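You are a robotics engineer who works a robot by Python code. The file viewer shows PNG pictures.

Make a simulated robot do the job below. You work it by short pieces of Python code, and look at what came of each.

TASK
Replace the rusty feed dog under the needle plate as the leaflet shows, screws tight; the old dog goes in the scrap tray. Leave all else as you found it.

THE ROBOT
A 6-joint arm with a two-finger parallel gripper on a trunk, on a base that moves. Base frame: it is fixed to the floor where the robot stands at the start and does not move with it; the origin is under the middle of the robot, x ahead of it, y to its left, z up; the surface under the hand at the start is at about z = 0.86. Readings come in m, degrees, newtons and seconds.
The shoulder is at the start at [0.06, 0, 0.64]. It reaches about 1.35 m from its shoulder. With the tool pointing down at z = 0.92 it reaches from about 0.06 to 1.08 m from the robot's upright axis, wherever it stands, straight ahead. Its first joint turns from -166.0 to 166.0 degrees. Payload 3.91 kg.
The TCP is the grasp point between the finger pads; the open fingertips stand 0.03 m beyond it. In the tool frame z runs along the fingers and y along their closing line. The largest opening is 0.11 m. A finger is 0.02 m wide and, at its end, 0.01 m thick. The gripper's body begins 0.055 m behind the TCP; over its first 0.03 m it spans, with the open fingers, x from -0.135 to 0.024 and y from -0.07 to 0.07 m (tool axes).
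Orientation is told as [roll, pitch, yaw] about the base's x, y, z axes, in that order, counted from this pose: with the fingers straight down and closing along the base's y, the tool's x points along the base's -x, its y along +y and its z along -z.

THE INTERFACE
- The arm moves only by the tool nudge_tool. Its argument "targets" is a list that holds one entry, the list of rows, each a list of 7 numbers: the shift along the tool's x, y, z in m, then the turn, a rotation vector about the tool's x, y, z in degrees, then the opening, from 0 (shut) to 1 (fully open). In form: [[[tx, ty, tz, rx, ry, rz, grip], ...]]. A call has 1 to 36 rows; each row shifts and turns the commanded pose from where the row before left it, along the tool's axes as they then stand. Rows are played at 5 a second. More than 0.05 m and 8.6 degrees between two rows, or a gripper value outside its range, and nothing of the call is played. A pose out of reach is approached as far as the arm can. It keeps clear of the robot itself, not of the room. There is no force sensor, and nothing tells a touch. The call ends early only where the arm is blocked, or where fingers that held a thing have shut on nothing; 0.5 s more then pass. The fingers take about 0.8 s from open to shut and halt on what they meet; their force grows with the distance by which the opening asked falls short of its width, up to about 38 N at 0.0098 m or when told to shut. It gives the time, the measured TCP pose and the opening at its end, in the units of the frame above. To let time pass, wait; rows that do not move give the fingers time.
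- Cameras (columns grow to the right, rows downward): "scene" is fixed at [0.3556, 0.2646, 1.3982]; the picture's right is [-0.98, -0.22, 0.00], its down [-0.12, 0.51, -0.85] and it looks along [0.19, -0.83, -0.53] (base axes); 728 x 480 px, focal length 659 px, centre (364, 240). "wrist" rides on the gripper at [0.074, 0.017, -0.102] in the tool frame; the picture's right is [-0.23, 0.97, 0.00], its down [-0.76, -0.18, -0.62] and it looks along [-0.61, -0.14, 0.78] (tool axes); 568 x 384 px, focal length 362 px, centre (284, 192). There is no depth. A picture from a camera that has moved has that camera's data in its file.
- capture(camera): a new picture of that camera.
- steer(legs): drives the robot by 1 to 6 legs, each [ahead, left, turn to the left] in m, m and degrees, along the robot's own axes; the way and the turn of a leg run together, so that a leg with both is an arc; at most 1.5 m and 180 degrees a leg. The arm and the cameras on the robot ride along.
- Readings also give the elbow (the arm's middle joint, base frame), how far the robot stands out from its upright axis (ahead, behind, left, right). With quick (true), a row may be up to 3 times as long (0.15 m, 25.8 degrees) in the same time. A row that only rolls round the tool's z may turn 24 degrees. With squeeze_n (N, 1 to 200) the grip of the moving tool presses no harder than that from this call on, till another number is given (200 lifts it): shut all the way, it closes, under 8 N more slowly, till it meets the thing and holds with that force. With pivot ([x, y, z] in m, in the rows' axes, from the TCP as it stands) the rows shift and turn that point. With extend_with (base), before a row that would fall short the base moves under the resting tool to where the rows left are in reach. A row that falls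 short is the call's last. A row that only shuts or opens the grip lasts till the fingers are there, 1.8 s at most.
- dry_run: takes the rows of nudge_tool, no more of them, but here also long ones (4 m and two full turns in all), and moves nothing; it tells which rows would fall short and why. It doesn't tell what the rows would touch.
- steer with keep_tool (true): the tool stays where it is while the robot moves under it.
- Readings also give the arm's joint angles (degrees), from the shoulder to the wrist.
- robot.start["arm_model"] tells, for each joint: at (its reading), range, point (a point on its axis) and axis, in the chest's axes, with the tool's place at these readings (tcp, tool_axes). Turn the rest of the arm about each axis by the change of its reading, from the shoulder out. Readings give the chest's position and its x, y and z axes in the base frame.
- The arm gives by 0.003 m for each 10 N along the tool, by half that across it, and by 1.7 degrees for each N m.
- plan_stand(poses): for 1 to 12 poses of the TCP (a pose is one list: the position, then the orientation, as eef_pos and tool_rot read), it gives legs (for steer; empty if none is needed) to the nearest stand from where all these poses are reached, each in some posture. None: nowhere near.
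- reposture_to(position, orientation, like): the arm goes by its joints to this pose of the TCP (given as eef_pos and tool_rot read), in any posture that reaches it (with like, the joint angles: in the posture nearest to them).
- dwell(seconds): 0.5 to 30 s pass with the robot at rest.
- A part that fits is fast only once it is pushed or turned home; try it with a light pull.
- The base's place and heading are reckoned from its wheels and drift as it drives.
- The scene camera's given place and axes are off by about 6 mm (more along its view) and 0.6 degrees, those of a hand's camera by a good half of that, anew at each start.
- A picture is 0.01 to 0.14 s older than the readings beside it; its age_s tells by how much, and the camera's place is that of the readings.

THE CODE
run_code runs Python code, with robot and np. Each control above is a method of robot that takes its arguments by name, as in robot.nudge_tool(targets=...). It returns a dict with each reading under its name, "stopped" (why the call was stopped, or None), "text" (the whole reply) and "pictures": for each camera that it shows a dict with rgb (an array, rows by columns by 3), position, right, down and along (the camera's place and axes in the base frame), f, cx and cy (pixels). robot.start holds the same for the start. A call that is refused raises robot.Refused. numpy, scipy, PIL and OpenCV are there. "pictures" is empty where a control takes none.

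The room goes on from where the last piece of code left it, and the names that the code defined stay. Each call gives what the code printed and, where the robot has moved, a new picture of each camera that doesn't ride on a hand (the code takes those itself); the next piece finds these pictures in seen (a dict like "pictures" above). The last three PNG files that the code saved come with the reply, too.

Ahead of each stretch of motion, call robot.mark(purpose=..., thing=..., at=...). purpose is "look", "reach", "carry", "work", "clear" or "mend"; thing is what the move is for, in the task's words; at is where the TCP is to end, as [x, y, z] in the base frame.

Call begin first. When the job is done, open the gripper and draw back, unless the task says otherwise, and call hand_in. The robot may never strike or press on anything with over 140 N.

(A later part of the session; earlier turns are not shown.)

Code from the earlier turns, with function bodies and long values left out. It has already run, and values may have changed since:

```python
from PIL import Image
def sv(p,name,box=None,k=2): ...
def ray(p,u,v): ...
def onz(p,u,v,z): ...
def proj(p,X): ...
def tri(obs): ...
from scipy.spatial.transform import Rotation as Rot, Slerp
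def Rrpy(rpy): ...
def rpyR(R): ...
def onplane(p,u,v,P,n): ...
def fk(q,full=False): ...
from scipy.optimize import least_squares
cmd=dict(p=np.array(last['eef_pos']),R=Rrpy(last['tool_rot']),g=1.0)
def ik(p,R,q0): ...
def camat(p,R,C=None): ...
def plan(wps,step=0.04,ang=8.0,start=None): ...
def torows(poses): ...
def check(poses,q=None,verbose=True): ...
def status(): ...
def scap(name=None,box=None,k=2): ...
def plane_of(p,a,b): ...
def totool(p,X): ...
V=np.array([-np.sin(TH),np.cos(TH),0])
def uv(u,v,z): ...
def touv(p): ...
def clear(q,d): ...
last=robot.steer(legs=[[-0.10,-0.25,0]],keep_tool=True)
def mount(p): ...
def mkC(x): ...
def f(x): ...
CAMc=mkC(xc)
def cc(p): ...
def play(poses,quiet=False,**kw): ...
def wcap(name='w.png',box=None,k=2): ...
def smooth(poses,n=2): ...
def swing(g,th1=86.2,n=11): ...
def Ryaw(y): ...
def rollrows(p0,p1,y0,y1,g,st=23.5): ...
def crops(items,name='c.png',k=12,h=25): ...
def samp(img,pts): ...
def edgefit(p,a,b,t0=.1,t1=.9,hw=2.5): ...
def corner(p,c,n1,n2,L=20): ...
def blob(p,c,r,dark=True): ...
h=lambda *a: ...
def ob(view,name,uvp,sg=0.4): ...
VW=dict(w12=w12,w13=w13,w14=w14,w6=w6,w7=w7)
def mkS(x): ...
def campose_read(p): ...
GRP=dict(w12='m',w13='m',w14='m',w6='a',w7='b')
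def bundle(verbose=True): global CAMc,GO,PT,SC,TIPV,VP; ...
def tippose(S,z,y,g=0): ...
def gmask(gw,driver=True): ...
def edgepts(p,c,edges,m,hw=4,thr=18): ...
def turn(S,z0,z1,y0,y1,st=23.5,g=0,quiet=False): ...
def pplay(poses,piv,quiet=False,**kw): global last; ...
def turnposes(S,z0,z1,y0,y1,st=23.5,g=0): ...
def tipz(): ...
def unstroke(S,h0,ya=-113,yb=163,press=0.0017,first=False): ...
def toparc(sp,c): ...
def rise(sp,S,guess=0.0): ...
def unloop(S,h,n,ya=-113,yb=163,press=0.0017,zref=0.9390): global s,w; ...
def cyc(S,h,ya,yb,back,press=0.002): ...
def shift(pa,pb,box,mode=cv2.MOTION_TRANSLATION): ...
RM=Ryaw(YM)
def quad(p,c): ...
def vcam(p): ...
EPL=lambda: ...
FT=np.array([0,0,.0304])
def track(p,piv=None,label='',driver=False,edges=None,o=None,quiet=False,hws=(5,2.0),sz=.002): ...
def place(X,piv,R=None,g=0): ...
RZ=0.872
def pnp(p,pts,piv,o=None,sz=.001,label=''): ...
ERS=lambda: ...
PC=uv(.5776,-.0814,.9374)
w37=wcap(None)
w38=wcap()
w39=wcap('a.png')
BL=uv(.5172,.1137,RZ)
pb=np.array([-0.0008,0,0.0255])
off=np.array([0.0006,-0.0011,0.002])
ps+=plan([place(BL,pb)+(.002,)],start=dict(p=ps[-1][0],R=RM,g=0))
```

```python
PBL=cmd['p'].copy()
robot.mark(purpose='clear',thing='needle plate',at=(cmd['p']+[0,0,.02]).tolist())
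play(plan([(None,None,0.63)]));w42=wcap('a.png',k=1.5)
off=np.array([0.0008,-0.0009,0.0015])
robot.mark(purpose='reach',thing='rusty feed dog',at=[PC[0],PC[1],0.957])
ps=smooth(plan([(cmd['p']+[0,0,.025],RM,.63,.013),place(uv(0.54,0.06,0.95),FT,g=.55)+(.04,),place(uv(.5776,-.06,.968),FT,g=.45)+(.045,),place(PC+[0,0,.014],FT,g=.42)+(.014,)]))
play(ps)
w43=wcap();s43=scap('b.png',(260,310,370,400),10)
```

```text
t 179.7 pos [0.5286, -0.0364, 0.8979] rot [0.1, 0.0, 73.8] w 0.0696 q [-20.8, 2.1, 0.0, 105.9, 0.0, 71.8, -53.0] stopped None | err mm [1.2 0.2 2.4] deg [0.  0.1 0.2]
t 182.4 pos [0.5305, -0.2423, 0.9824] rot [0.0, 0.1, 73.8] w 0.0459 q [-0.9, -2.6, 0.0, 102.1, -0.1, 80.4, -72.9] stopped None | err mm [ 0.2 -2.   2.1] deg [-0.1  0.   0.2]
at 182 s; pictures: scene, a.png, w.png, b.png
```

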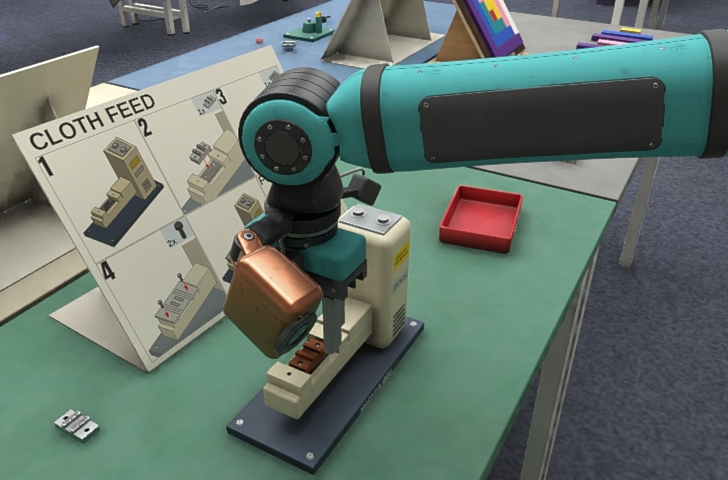

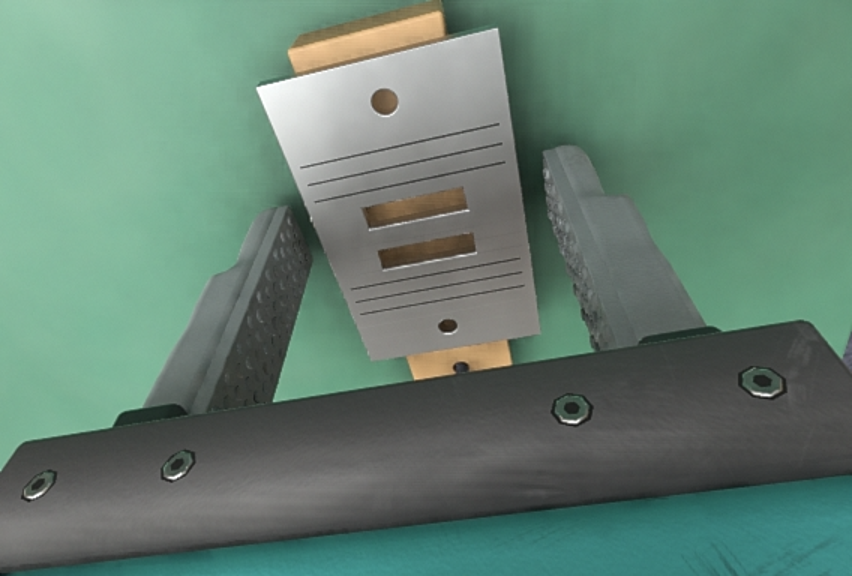

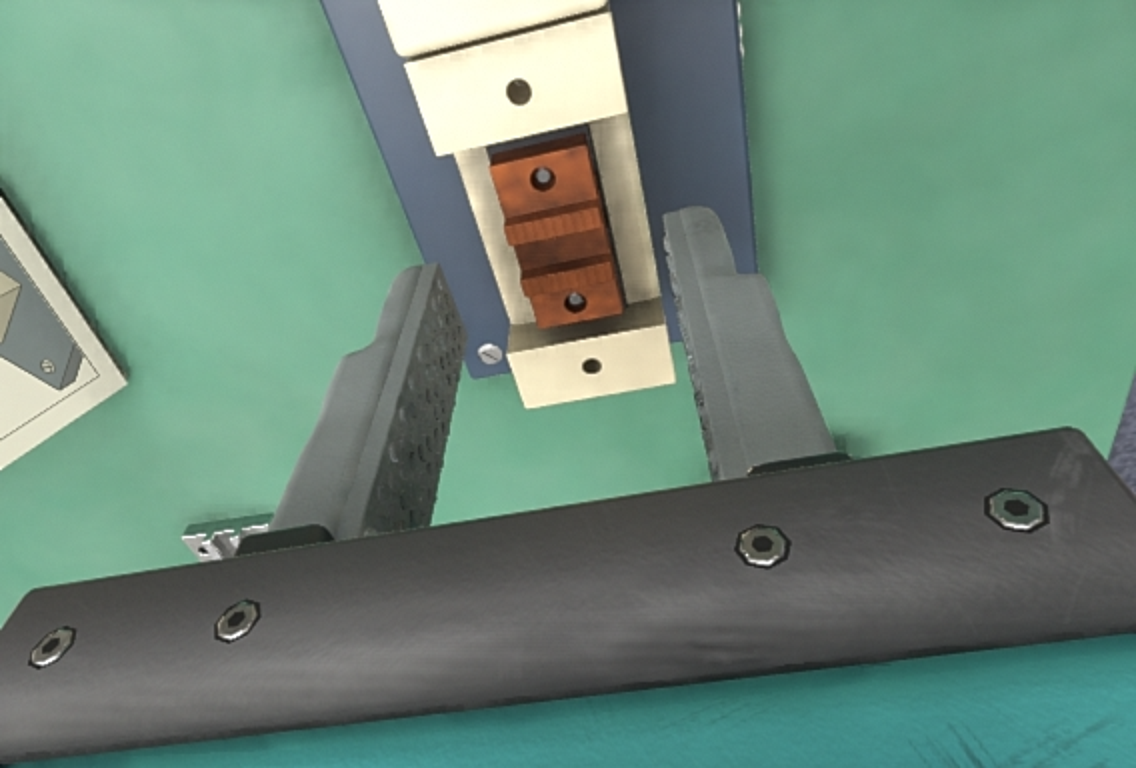

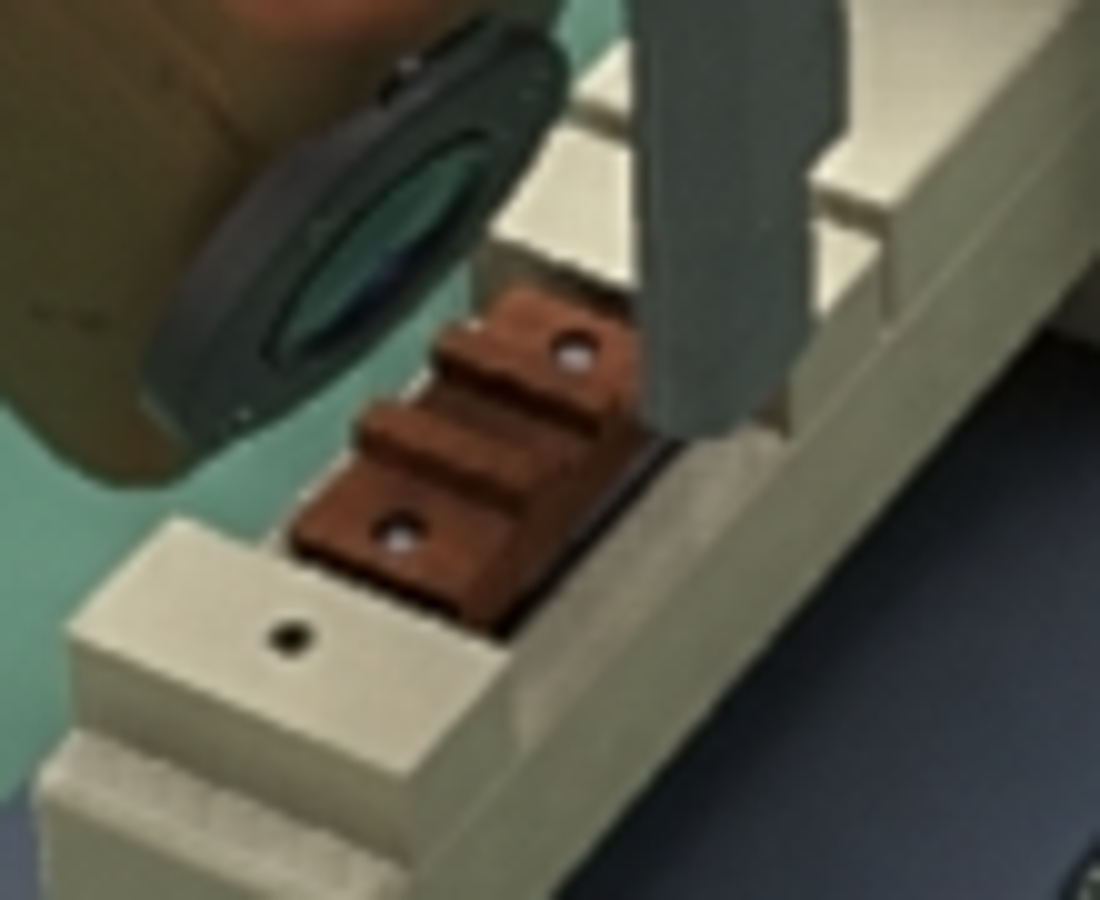

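```python
VW.update(w43=w43,w38=w38);GRP.update(w43='e',w38='f')
sq=lambda x,y:(260+x/10,310+y/10)
A,B,C,D=h(660,32),h(339,110),h(492,474),h(717,437)
ob('w38','A',corner(w38,A,B,D),.5);ob('w38','B',corner(w38,B,A,C),.5);ob('w38','C',corner(w38,C,B,D),.5);ob('w38','D',corner(w38,D,A,C),.5);ob('w38','bFR',blob(w38,h(740,339),9,False),.8)
for nm,c in [('r',[(480,271),(614,243),(620,270),(489,298)]),('f',[(499,328),(627,303),(632,328),(508,353)])]:
    for i,q in enumerate(quad(w38,c)): ob('w38',f'sl{nm}{i}',q,.5)
ob('w43','T1',blob(w43,h(592,366),8),.25);ob('s','T1',blob(s43,sq(291,637),4.5),.25)
ob('w43','bFL',blob(w43,h(490,354),9,False),.7)
fq=quad(w43,[(507,352),(666,323),(675,382),(525,408)]);rq=quad(w43,[(404,64),(611,13),(628,112),(438,156)])
for i,(q,sp) in enumerate(zip(fq,[sq(172,518),sq(510,652),sq(408,775),sq(66,630)])): ob('w43',f'fp{i}',q,.4);ob('s',f'fp{i}',sp,.5)
ob('w43','rp3',rq[3],.4);ob('s','rp3',sq(490,234),.5);ob('w43','rp1',rq[1],.4);ob('s','rp1',sq(882,238),.6)
ob('w43','o1',h(575,302.5),.5);ob('s','o1',sq(400,531),.4);ob('w43','o2',h(542.5,179),.5);ob('s','o2',sq(576,349),.4)
ob('w43','floor',h(662,296),1);ob('s','floor',sq(520,745),1.5)
bundle(False)
for n in('A','B','C','D','S1','S2','T1','fp0','fp1','fp2','fp3','rp1','rp3','o1','o2','floor','dh1','dh2','h1','h2'): print(n,touv(PT[n]))
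print({g:np.round(GO[g][:3]*1e3,1) for g in GO},TIPV)
w43['ep'],w43['eR']=VP['w43'];c=vcam(w43);zt=PT['T1'][2]
print('T2',touv(onz(c,*blob(w43,h(519,91),10),zt)),blob.d,[touv(onz(c,*q,zt)) for q in rq])
zo=(PT['o1'][2]+PT['o2'][2])/2
print([touv(onz(c,*h(*q),zo)) for q in[(490,165),(586,144),(622,313),(539,328)]])
sv(w43,'a.png',(220,50,340,180),9)
```

```text
A [ 0.5496 -0.1272  0.938 ]
B [ 0.6054 -0.1272  0.9379]
C [ 0.6052 -0.0356  0.9381]
D [ 0.5496 -0.0354  0.9379]
S1 [ 0.5774 -0.0452  0.9396]
S2 [ 0.5774 -0.1172  0.9396]
T1 [ 0.5774 -0.0452  0.9341]
fp0 [ 0.5984 -0.054   0.9337]
fp1 [ 0.5565 -0.0543  0.9344]
fp2 [ 0.5564 -0.0348  0.9344]
fp3 [ 0.5983 -0.0349  0.9341]
rp1 [ 0.5562 -0.1275  0.9352]
rp3 [ 0.5983 -0.1079  0.9332]
o1 [ 0.5775 -0.0648  0.933 ]
o2 [ 0.5773 -0.0976  0.9329]
floor [ 0.5561 -0.0545  0.9217]
dh1 [0.7572 0.0717 0.8661]
dh2 [0.7899 0.0712 0.8661]
h1 [0.5174 0.1811 0.8667]
h2 [0.5173 0.2161 0.8667]
{'a': array([-2.8,  1. ,  3.9]), 'b': array([-1.1, -0.4,  2. ]), 'c': array([-0.5, -0.5,  3.9]), 'd': array([ 0.8, -0.7,  1.5]), 'e': array([-0.3, -1.9,  1.6]), 'f': array([ 0.6, -1. ,  1.8]), 'm': array([-0.2, -0.1,  0.5])} {0: array([-0.002 ,  0.0017,  0.1615])}
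T2 [ 0.5772 -0.117   0.9341] [12.2237 13.118 ] [array([ 0.5981, -0.1275,  0.9341]), array([ 0.5562, -0.1273,  0.9341]), array([ 0.5563, -0.1079,  0.9341]), array([ 0.5981, -0.1081,  0.9341])]
[array([ 0.5877, -0.1033,  0.9329]), array([ 0.5663, -0.1031,  0.9329]), array([ 0.5667, -0.0591,  0.9329]), array([ 0.5881, -0.0594,  0.9329])]
at 182 s; pictures: a.png
```

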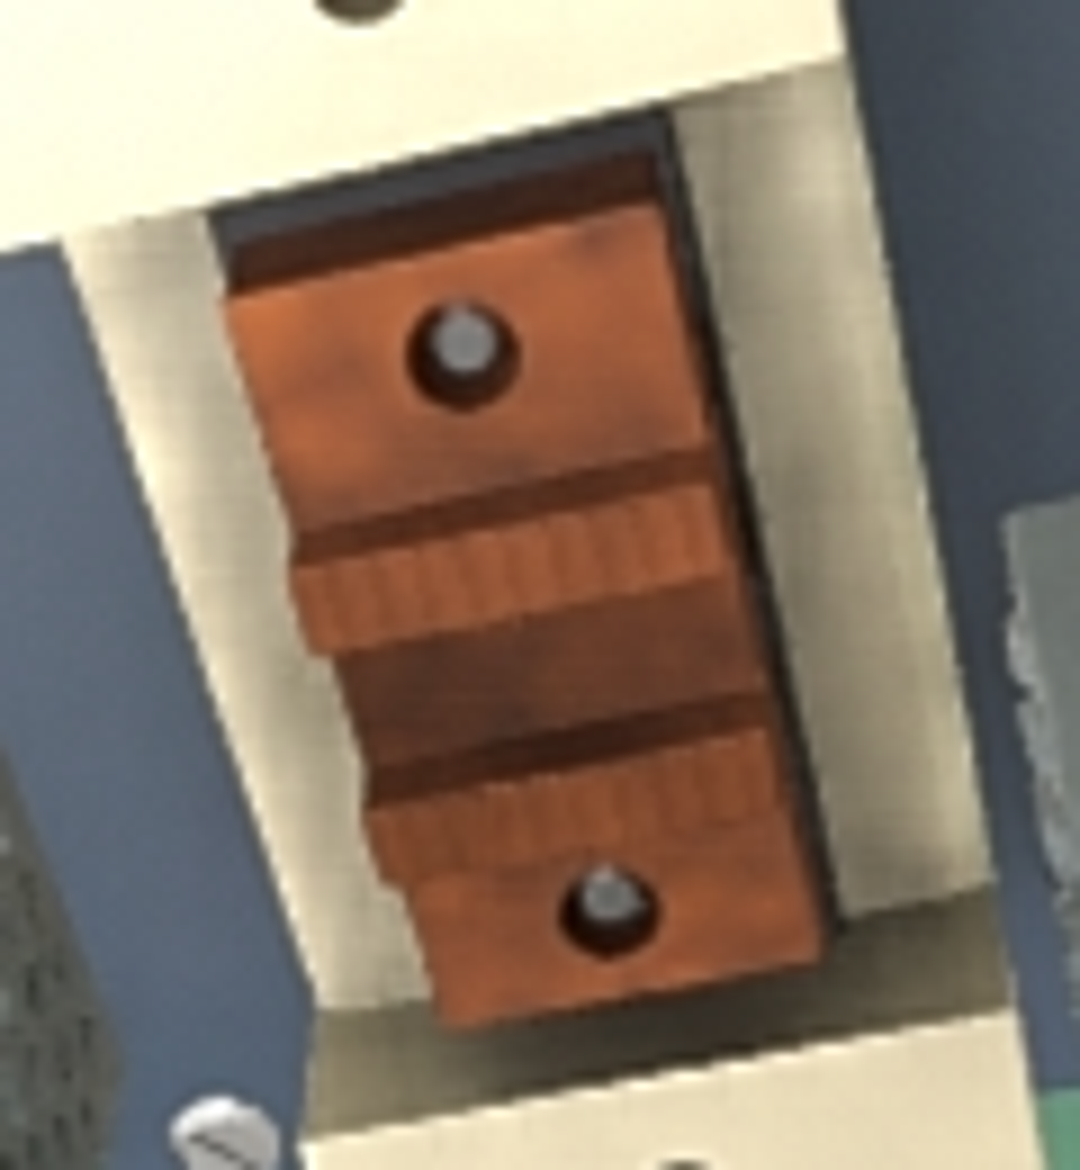

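```python
ZT=0.9341
EPO=lambda:[(uv(.5983,-.0541,ZT),uv(.5563,-.0541,ZT)),(uv(.5563,-.0541,ZT),uv(.5563,-.0349,ZT)),(uv(.5563,-.0349,ZT),uv(.5983,-.0349,ZT)),(uv(.5983,-.0349,ZT),uv(.5983,-.0541,ZT)),
 (uv(.5981,-.108,ZT),uv(.5562,-.108,ZT)),(uv(.5562,-.108,ZT),uv(.5562,-.1273,ZT)),(uv(.5981,-.108,ZT),uv(.5981,-.1273,ZT))]
DC=uv(.5774,-.0812,.933);off=np.array([0.0001,-0.0014,0.0017])
play(plan([place([DC[0],DC[1],0.9282],FT,g=.32)+(.008,)]))
w44=wcap(None);track(w44,edges=EPO())
if abs(touv(w44['ep'])[0]-.5774)<.001:
    play(plan([(None,None,0.0)]));w45=wcap('a.png');track(w45,edges=EPO());PDG=cmd['p'].copy()
    robot.mark(purpose='carry',thing='rusty feed dog',at=[0.372,-0.675,0.895])
    play(plan([(cmd['p']+[0,0,.010],RM,0,0.0035)]));w46=wcap();track(w46,edges=EPO())
print([onz(SC,*q,.885) for q in[(458,186),(523,195),(512,239),(440,227)]])
```

```text
t 183.5 pos [0.5319, -0.2412, 0.9596] rot [0.1, 0.2, 73.6] w 0.0348 q [-1.1, -2.3, 0.0, 104.2, -0.1, 78.1, -72.5] stopped None | err mm [ 1.  -1.7  2.7] deg [-0.2  0.2 -0. ]
 n 91 rms 0.07 off mm [-0.41 -1.08  2.17] yaw -0.23 point uvz [ 0.5768 -0.081   0.9287]
t 184.4 pos [0.5311, -0.2409, 0.9596] rot [0.1, 0.1, 73.6] w 0.0214 q [-1.0, -2.3, 0.0, 104.2, -0.1, 78.1, -72.6] stopped None | err mm [ 0.2 -1.4  2.7] deg [-0.1  0.1 -0. ]
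 n 63 rms 0.08 off mm [-0.55 -1.61  2.37] yaw -0.04 point uvz [ 0.5768 -0.0816  0.9289]
t 186.0 pos [0.5319, -0.2404, 0.9699] rot [0.1, 0.1, 73.6] w 0.0214 q [-1.1, -2.3, 0.0, 103.2, -0.1, 79.1, -72.5] stopped None | err mm [ 1.  -0.9  3. ] deg [-0.1  0.1 -0. ]
 n 58 rms 0.1 off mm [ 0.33 -0.39  1.7 ] yaw -0.07 point uvz [ 0.5773 -0.0802  0.9382]
[array([ 0.4253, -0.7567,  0.885 ]), array([ 0.3163, -0.7496,  0.885 ]), array([ 0.3287, -0.6038,  0.885 ]), array([ 0.4376, -0.6134,  0.885 ])]
at 186 s; pictures: scene, a.png, w.png
```

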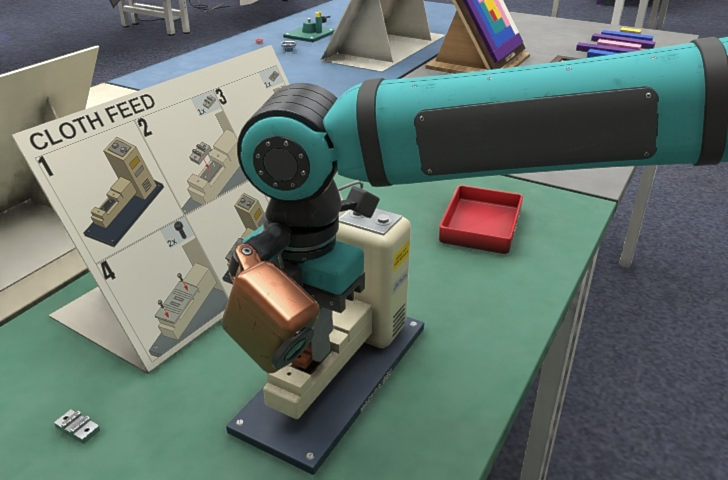

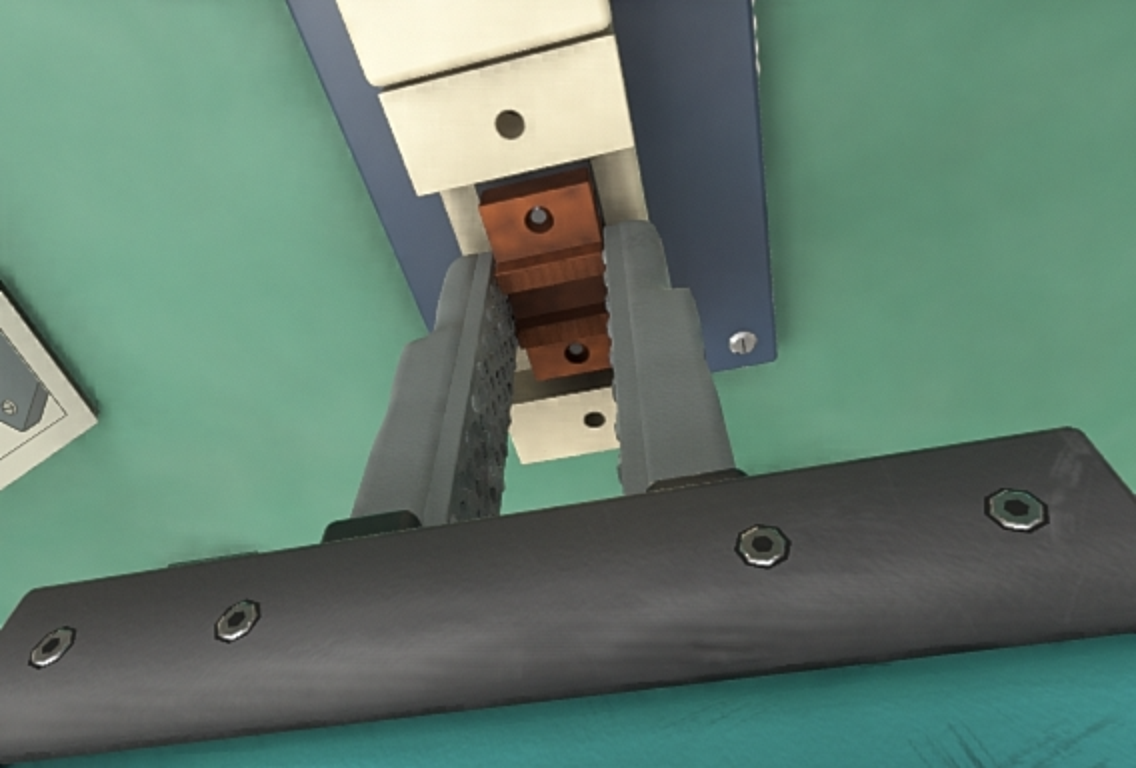

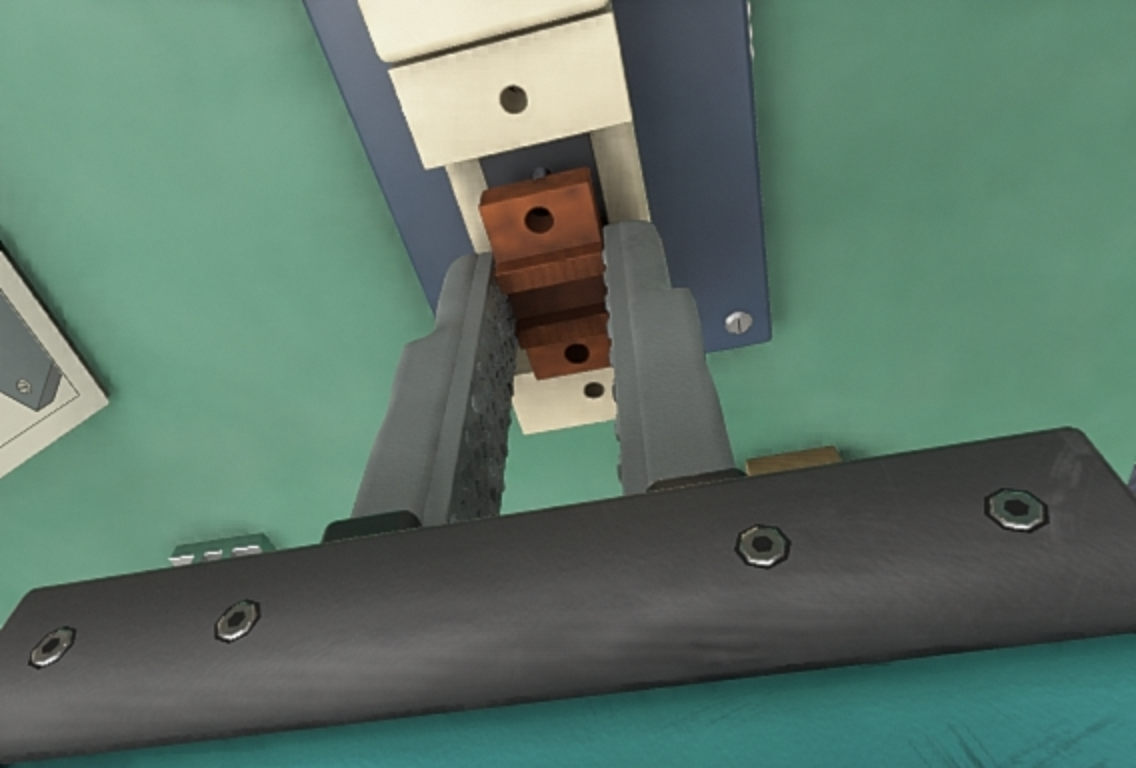

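```python
TR=np.array([0.377,-0.68,0.8965]);RT=Ryaw(15)
ps=smooth(plan([(cmd['p']+[0,0,.02],RM,0,.02),(uv(.52,-.10,1.07),Ryaw(60),0,.04),(uv(.46,-.26,1.09),Ryaw(40),0,.045),(uv(.47,-.50,1.02),Ryaw(18),0,.045),(uv(.50,-.54,.975),RT,0,.035)]))
check(ps);play(ps);w47=wcap()
```

```text
n 16 end [ 48.  -4.   0. 105.   0.  79. -63.] min [ -1. -15.   0. 100.   0.  79. -73.] max [ 48.  -3.   0. 105.   0.  92. -58.]
t 190.5 pos [0.3267, -0.6584, 0.9767] rot [0.2, 0.1, 15.1] w 0.0214 q [48.2, -4.6, 0.0, 104.8, 0.0, 79.9, -63.4] stopped None | err mm [-0.5  0.8  1.7] deg [0.2 0.1 0.1]
at 190 s; pictures: scene, w.png
```

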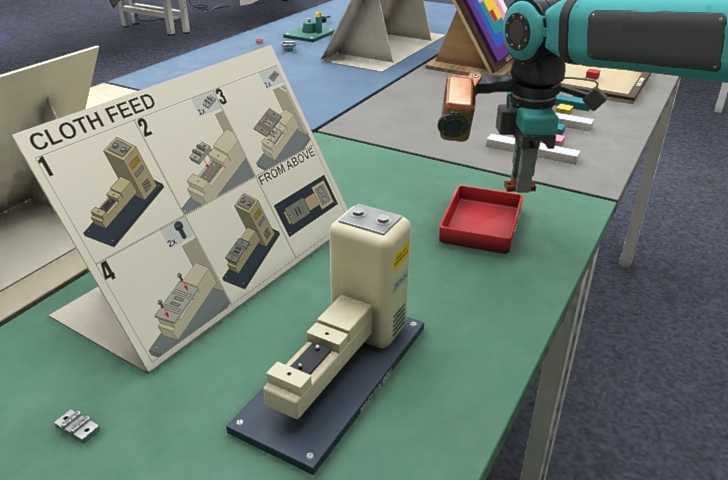

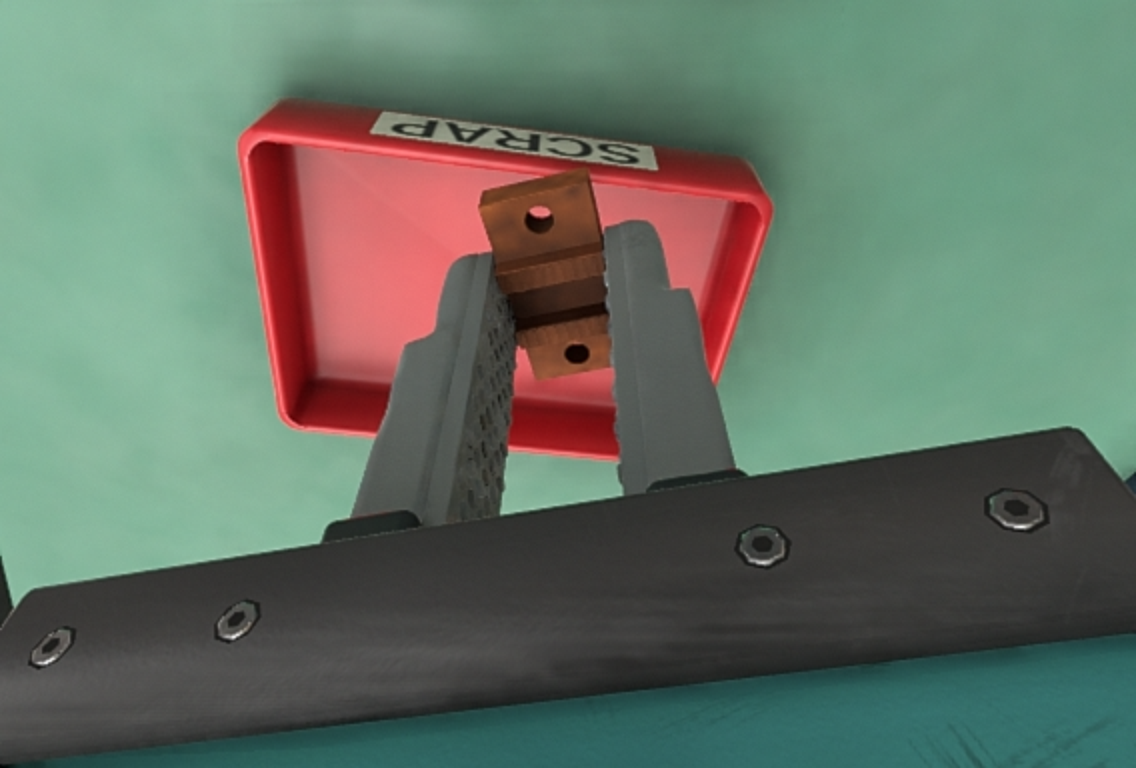

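```python
s47=scap('b.png',(260,310,370,400),10)
print('leaflet corner',touv(tri([(SC,149,372),(vcam(w43),63.5,191)])[0]))
off=np.array([0,0,0.0017])
ps=smooth(plan([(TR-off+[-.004,0.002,.03],RT,0,.03),(TR-off+[0,0,.006],RT,0,.012),(TR-off,RT,0,.003)]))
play(ps)
robot.mark(purpose='clear',thing='rusty feed dog',at=(TR+[0,0,.04]).tolist())
play(plan([(None,None,0.34)]));w48=wcap('a.png',k=1.5)
ND=(PT['dh1']+PT['dh2'])/2;d=PT['dh2']-PT['dh1'];yd=np.degrees(np.arctan2(d[1],d[0]));RD=Ryaw(yd);print(touv(ND),yd)
off=np.array([0.001,-0.001,0.0])
robot.mark(purpose='reach',thing='new feed dog',at=[ND[0],ND[1],0.892])
ps=smooth(plan([(cmd['p']+[0,0,.05],RT,.34,.025),(uv(.47,-.33,1.085),Ryaw(5),.34,.048),(uv(.48,-.12,1.09),Ryaw(-5),.34,.048),(uv(.60,.07,1.04),Ryaw(-12),.34,.048),(uv(.755,.08,.95),RD,.34,.04),place(ND+[0,0,.014],FT,RD,.34)+(.016,)]))
check(ps);play(ps);w49=wcap()
```

```text
leaflet corner [ 0.7671 -0.0264  0.8632]
t 192.3 pos [0.378, -0.6822, 0.898] rot [0.2, 0.1, 15.1] w 0.0214 q [46.0, 1.6, 0.0, 106.6, 0.0, 71.8, -61.2] stopped None | err mm [ 1.  -2.2  3.2] deg [0.2 0.1 0.1]
t 192.9 pos [0.3783, -0.6819, 0.896] rot [0.2, 0.1, 15.1] w 0.0376 q [46.0, 1.6, 0.0, 106.8, 0.0, 71.7, -61.2] stopped None | err mm [ 1.3 -1.9  1.2] deg [0.2 0.1 0.1]
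[0.7736 0.0715 0.8661] -17.266278465821316
n 26 end [-7. 22.  0. 79.  0. 79. 24.] min [-12. -14.   0.  78.   0.  74. -61.] max [ 46.  22.   0. 105.   0.  92.  26.]
t 199.4 pos [0.7611, -0.1479, 0.9146] rot [0.3, -0.1, -17.3] w 0.0376 q [-7.3, 21.0, 0.0, 79.4, 0.1, 79.2, 24.6] stopped None | err mm [-0.2  1.   4.1] deg [ 0.3 -0.2 -0. ]
at 199 s; pictures: scene, b.png, a.png, w.png
```

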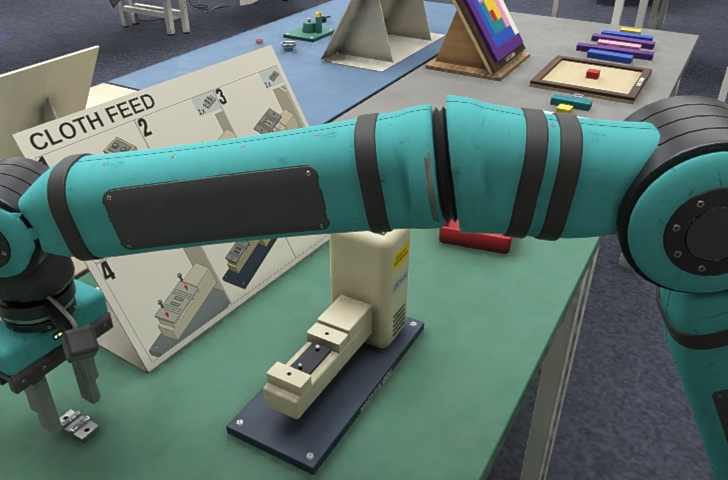

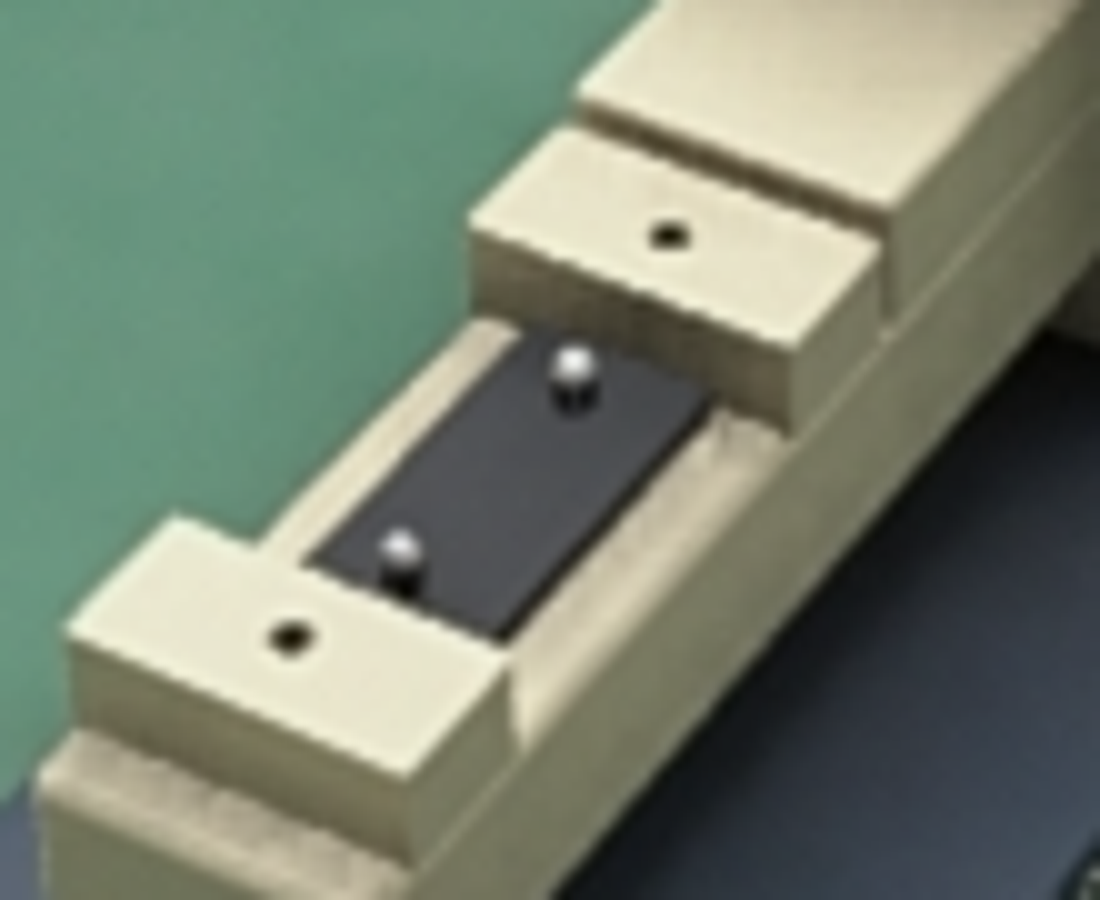

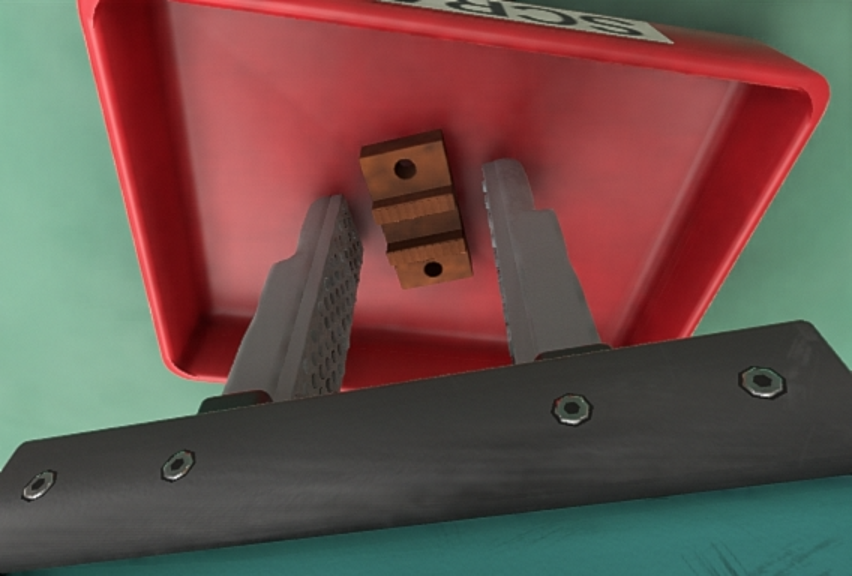

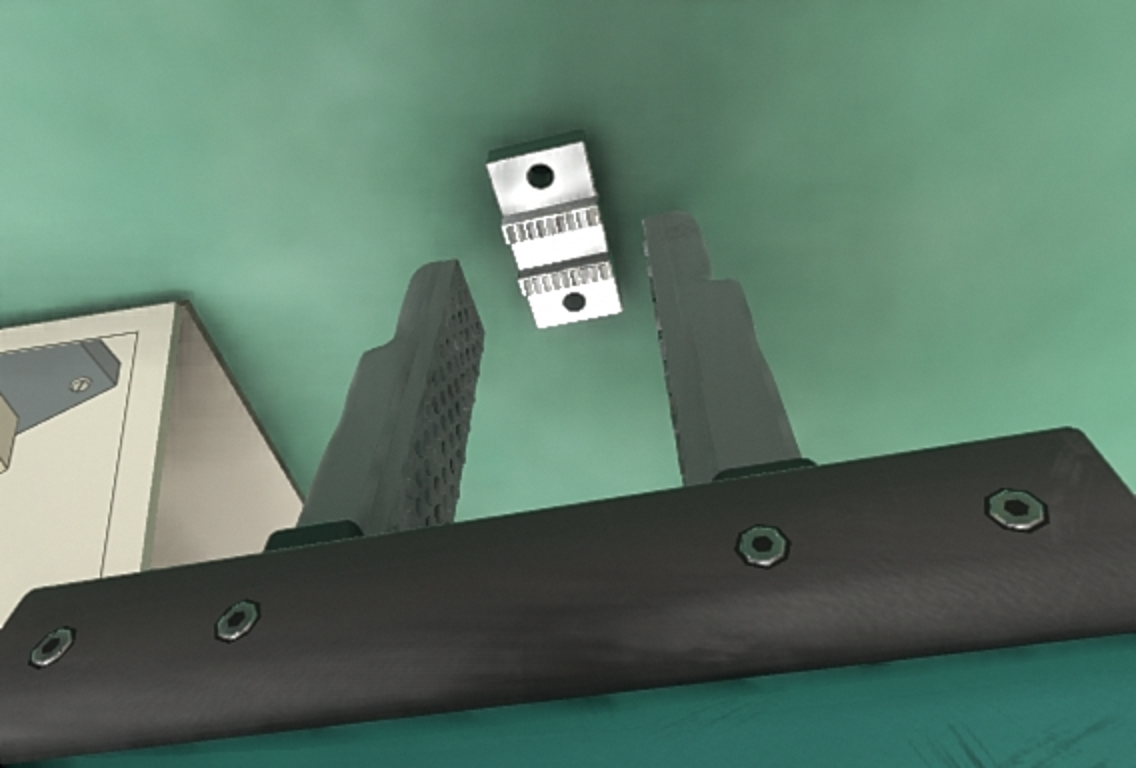

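```python
def dogpose(p,cs,hs,label=''):
    """pose of dog top centre in tool frame from corners/holes (2x px)"""
    ct=camat(np.zeros(3),np.eye(3),CAMc)
    Mo=[(0.022,-.0107,0),(0.022,.0107,0),(-0.022,.0107,0),(-0.022,-.0107,0),(0.0164,0,0),(-.0164,0,0)]
    O=[(np.array(m),np.array(q)) for m,q in zip(Mo,list(cs)+list(hs)) if q is not None]
    def f(x):
        R=Rot.from_rotvec(x[3:]).as_matrix();return np.concatenate([(proj(ct,x[:3]+[0,0,.03]+R@m)-q)/.4 for m,q in O]+[x[3:5]/np.radians(.4)])
    r=least_squares(f,np.zeros(6),x_scale=1e-2);print(label,np.round((r.x[:3]+[0,0,.03])*1e3,2),np.round(np.degrees(r.x[3:]),2),'res',np.round(abs(r.fun[:-2]).max()*.4,2));return r.x[:3]+[0,0,.03],r.x[3:]
cs=quad(w49,[(486,165),(585,141),(622,311),(537,328)]);hs=[blob(w49,h(540,177),8.5),blob(w49,h(574,301),7)]
dp,dr=dogpose(w49,cs,hs,'new')
dogpose(w43,[h(490,165),h(586,144),h(622,313),h(539,328)],[h(542.5,179),h(575,302.5)],'old')
def enh(p,box,k,gain=1):
    a=np.array(Image.fromarray(p['rgb']).crop(box).resize(((box[2]-box[0])*k,(box[3]-box[1])*k),Image.LANCZOS)).astype(float)
    return np.clip((a-np.percentile(a,1))*gain,0,255).astype(np.uint8)
Image.fromarray(np.vstack([enh(w49,(243,95,318,152),14),enh(w47,(240,120,315,177),14,2.2)])).save('a.png')
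```

```text
new [-0.06 -0.48 46.72] [0.04 0.02 0.38] res 0.38
old [-1.47 -0.41 48.85] [-0.08  0.03  0.66] res 0.46
at 199 s; pictures: a.png
```

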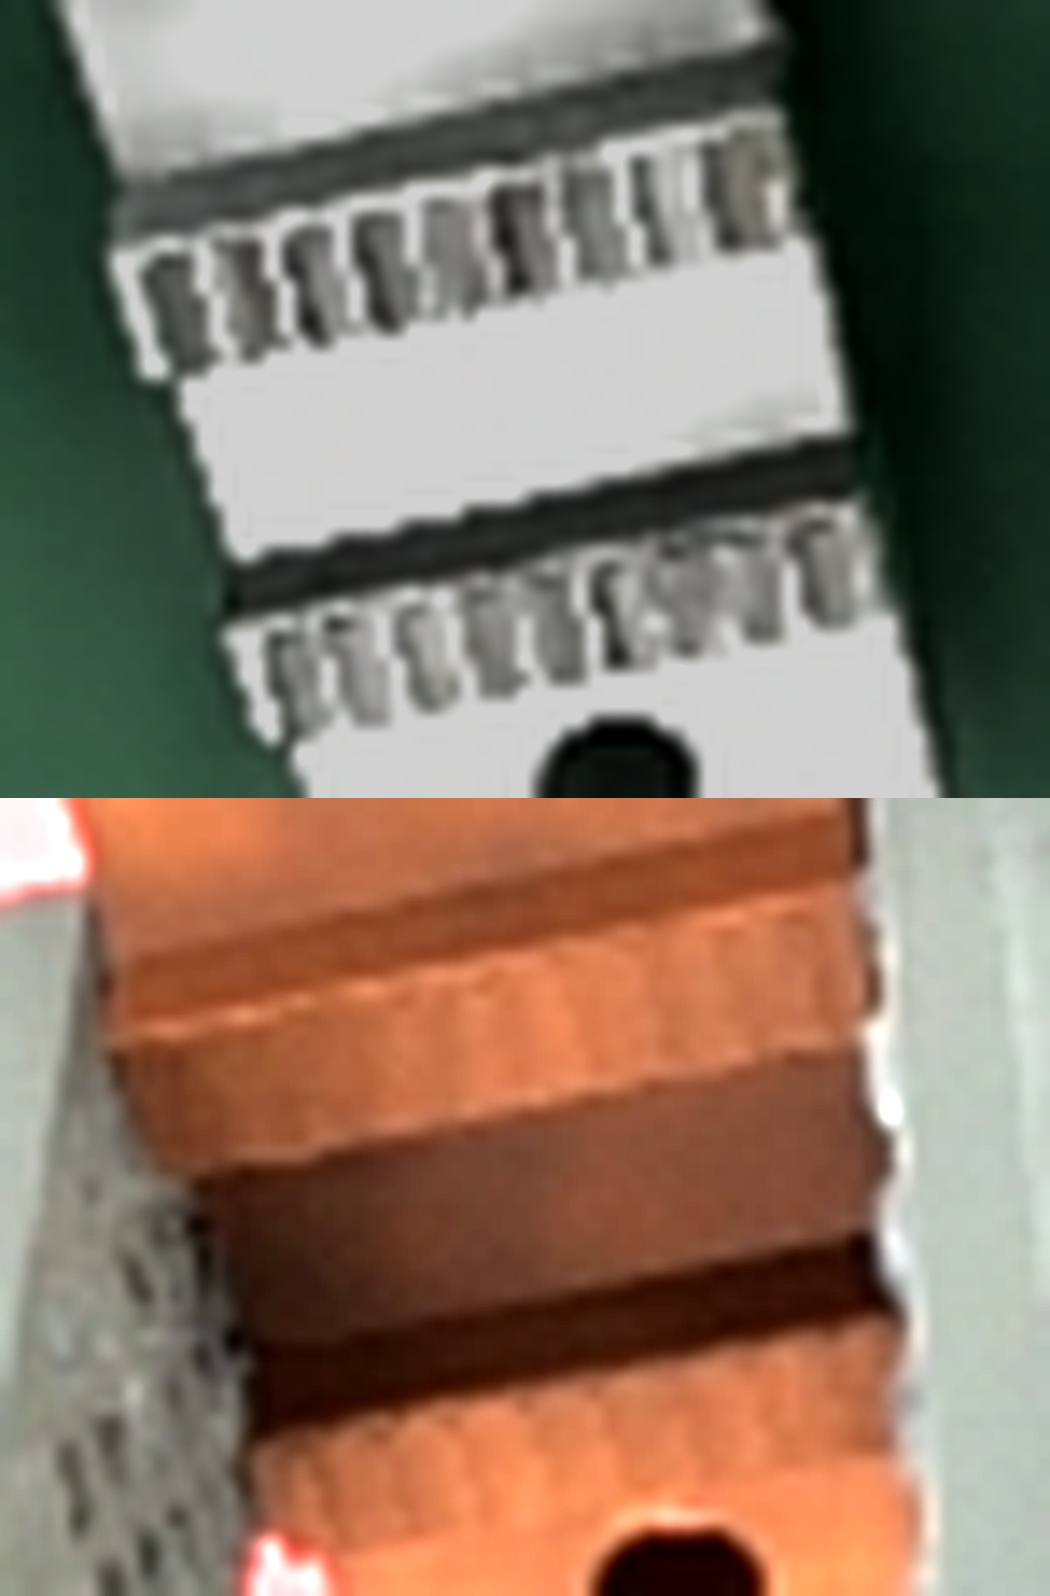

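```python
p1=cmd['p']+RD@(dp-[0,0,0.0262])
play(plan([(p1,RD,.32,.008)]))
play(plan([(None,None,0.0)]));w50=wcap('a.png')
off=np.array([0.0,-0.0010,0.0020]);dp=np.array([0,0,.0262])
robot.mark(purpose='carry',thing='new feed dog',at=(DC+[0,0,.026]).tolist())
ps=smooth(plan([(cmd['p']+[0,0,.03],RD,0,.015),(uv(.70,.06,.98),Ryaw(15),0,.04),(uv(.59,-.06,1.0),Ryaw(68),0,.04),place(DC+[0,0,.013],dp)+(.012,)]))
check(ps);play(ps);w51=wcap();track(w51,dp,edges=EPO())
```

```text
t 200.5 pos [0.7623, -0.1493, 0.8925] rot [0.2, -0.1, -17.3] w 0.0346 q [-7.2, 21.2, 0.0, 81.3, 0.1, 77.1, 24.5] stopped None | err mm [1.1 0.  2.5] deg [ 0.2 -0.2 -0. ]
t 201.6 pos [0.7629, -0.1495, 0.8941] rot [-0.1, 0.0, -17.3] w 0.0216 q [-7.2, 21.3, 0.0, 81.2, 0.0, 77.3, 24.6] stopped None | err mm [ 1.7 -0.2  4.1] deg [-0.1  0.  -0. ]
n 18 end [ -1.  -2.   0. 103.   0.  79. -73.] min [ -8.  -2.   0.  80.   0.  78. -73.] max [ -1.  21.   0. 103.   0.  83.  24.]
t 205.8 pos [0.532, -0.2398, 0.9722] rot [0.1, -0.3, 73.5] w 0.0216 q [-0.9, -2.5, 0.0, 103.0, 0.2, 79.2, -72.6] stopped None | err mm [1.  0.1 2. ] deg [ 0.3  0.  -0.1]
 n 60 rms 0.06 off mm [-0.03 -0.84  1.27] yaw -0.04 point uvz [ 0.5773 -0.0811  0.9453]
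at 206 s; pictures: scene, a.png, w.png
```

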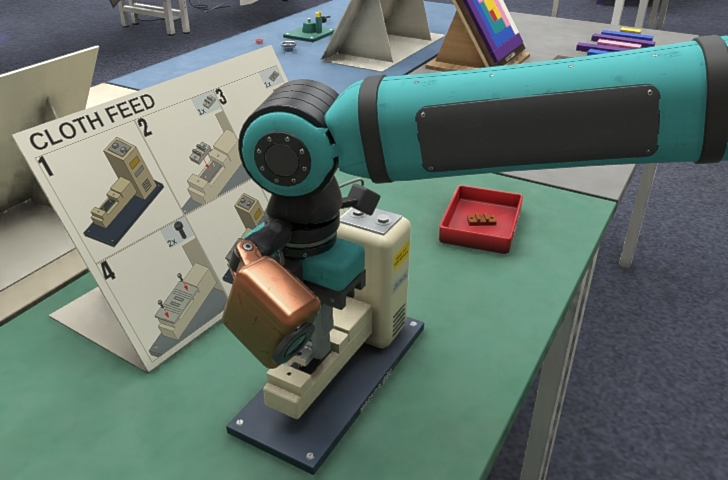

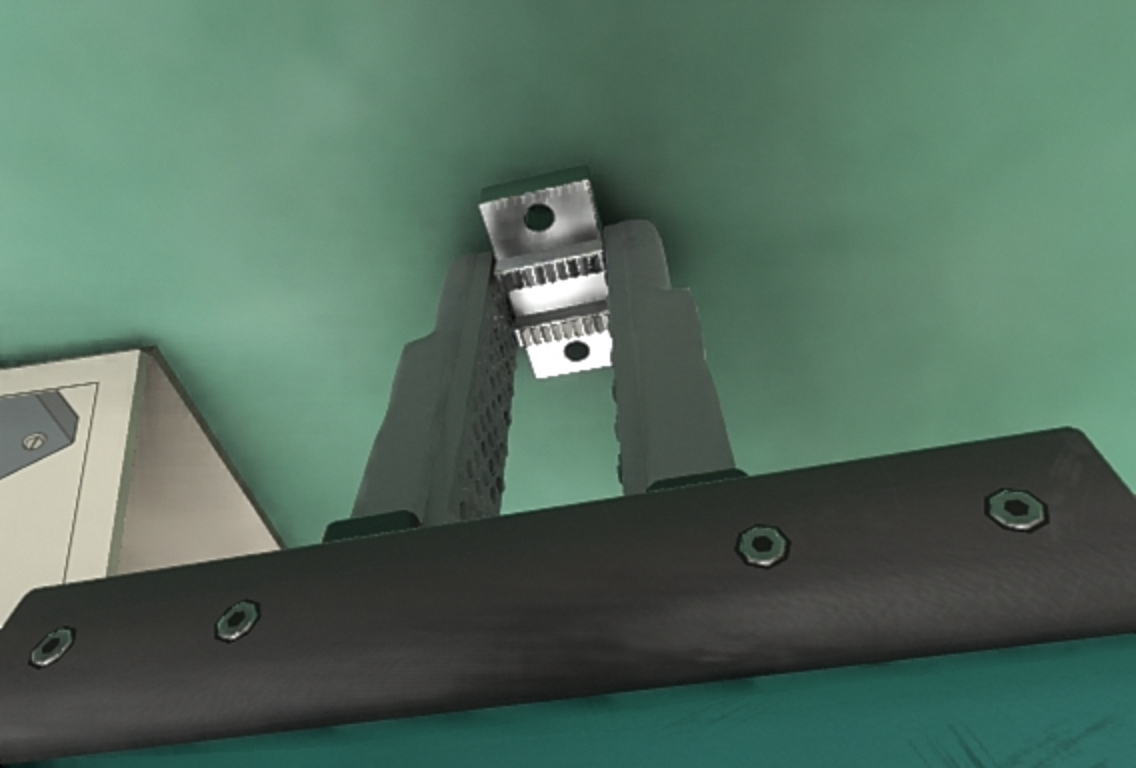

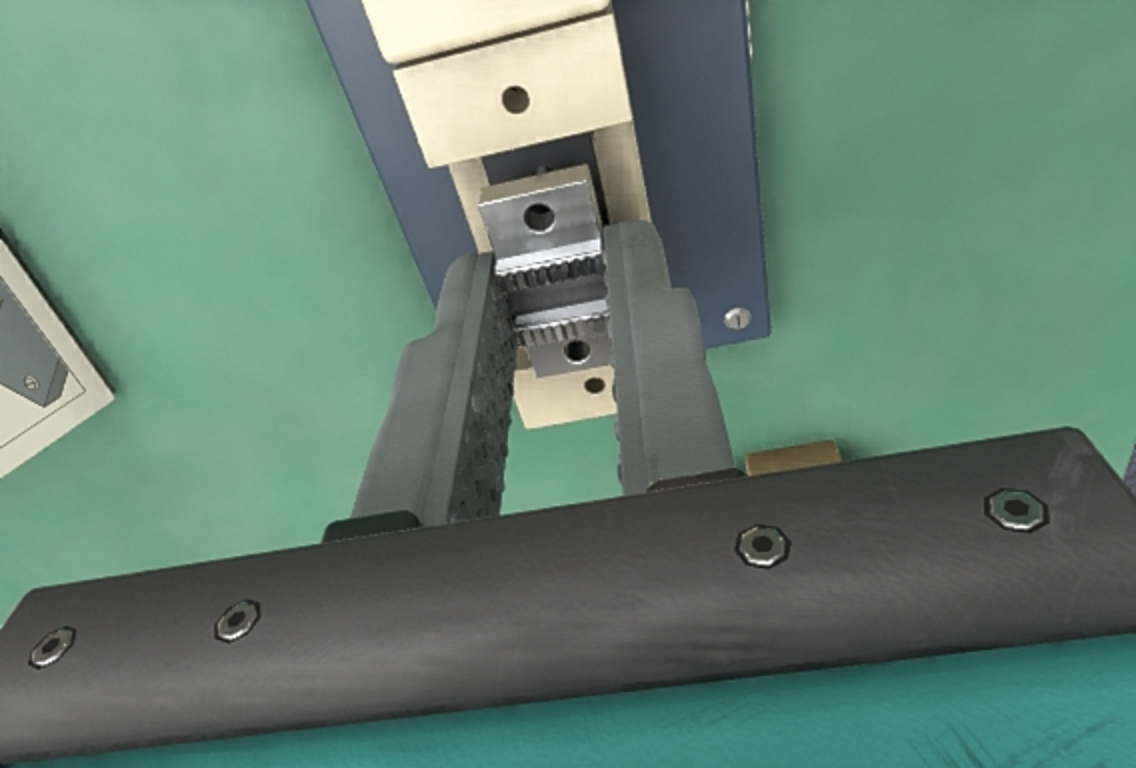

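```python
dp,_=dogpose(w50,[h(479,205),h(589,179),None,h(535,379)],[blob(w50,h(539,217),9),blob(w50,h(576,351),7.5)],'new')
do,_=dogpose(w47,[h(479,207),h(589,181),None,h(535,381)],[h(539.5,219.5),blob(w47,h(577,353),7.5)],'old')
print(touv(w45['ep']+w45['eR']@do))
dp=w45['eR'].T@(DC-w45['ep'])+(dp-do);dp[1]=-0.0002;print(dp)
off=np.array([-0.0002,-0.0009,0.0018])
play(plan([place(DC+[0,0,.007],dp)+(.003,)]))
w=wcap(None);track(w,dp,edges=EPO());e=(w['ep']+w['eR']@dp-DC)[:2];print(e)
if np.linalg.norm(e)<.0013:
    off[:2]+=.7*e
    play(plan([place(DC+[0,0,-.0012],dp)+(.0022,)]))
    w52=wcap();track(w52,dp,edges=EPO());sv(w52,'a.png',(220,70,330,200),8)
```

```text
new [ 0.26  0.02 25.6 ] [0.17 0.17 0.48] res 0.99
old [ 0.12  0.08 24.94] [0.17 0.13 0.56] res 0.79
[ 0.5768 -0.0817  0.9343]
[-0.0002 -0.0002  0.0269]
t 206.6 pos [0.5312, -0.2421, 0.9676] rot [0.1, -0.3, 73.5] w 0.0216 q [-0.9, -2.4, 0.0, 103.4, 0.2, 78.8, -72.7] stopped None | err mm [ 0.3 -1.9  2.5] deg [ 0.3  0.  -0.1]
 n 63 rms 0.08 off mm [-0.16 -1.11  2.1 ] yaw -0.05 point uvz [ 0.5775 -0.0814  0.9403]
[ 0.     -0.0002]
t 207.8 pos [0.5316, -0.2407, 0.9603] rot [0.1, -0.3, 73.5] w 0.0216 q [-1.0, -2.3, 0.0, 104.1, 0.2, 78.0, -72.6] stopped None | err mm [ 0.7 -0.7  3.4] deg [ 0.3  0.  -0.1]
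 n 63 rms 0.08 off mm [ 0.03 -0.63  2.59] yaw -0.08 point uvz [ 0.5775 -0.0808  0.9326]
at 208 s; pictures: scene, w.png, a.png
```

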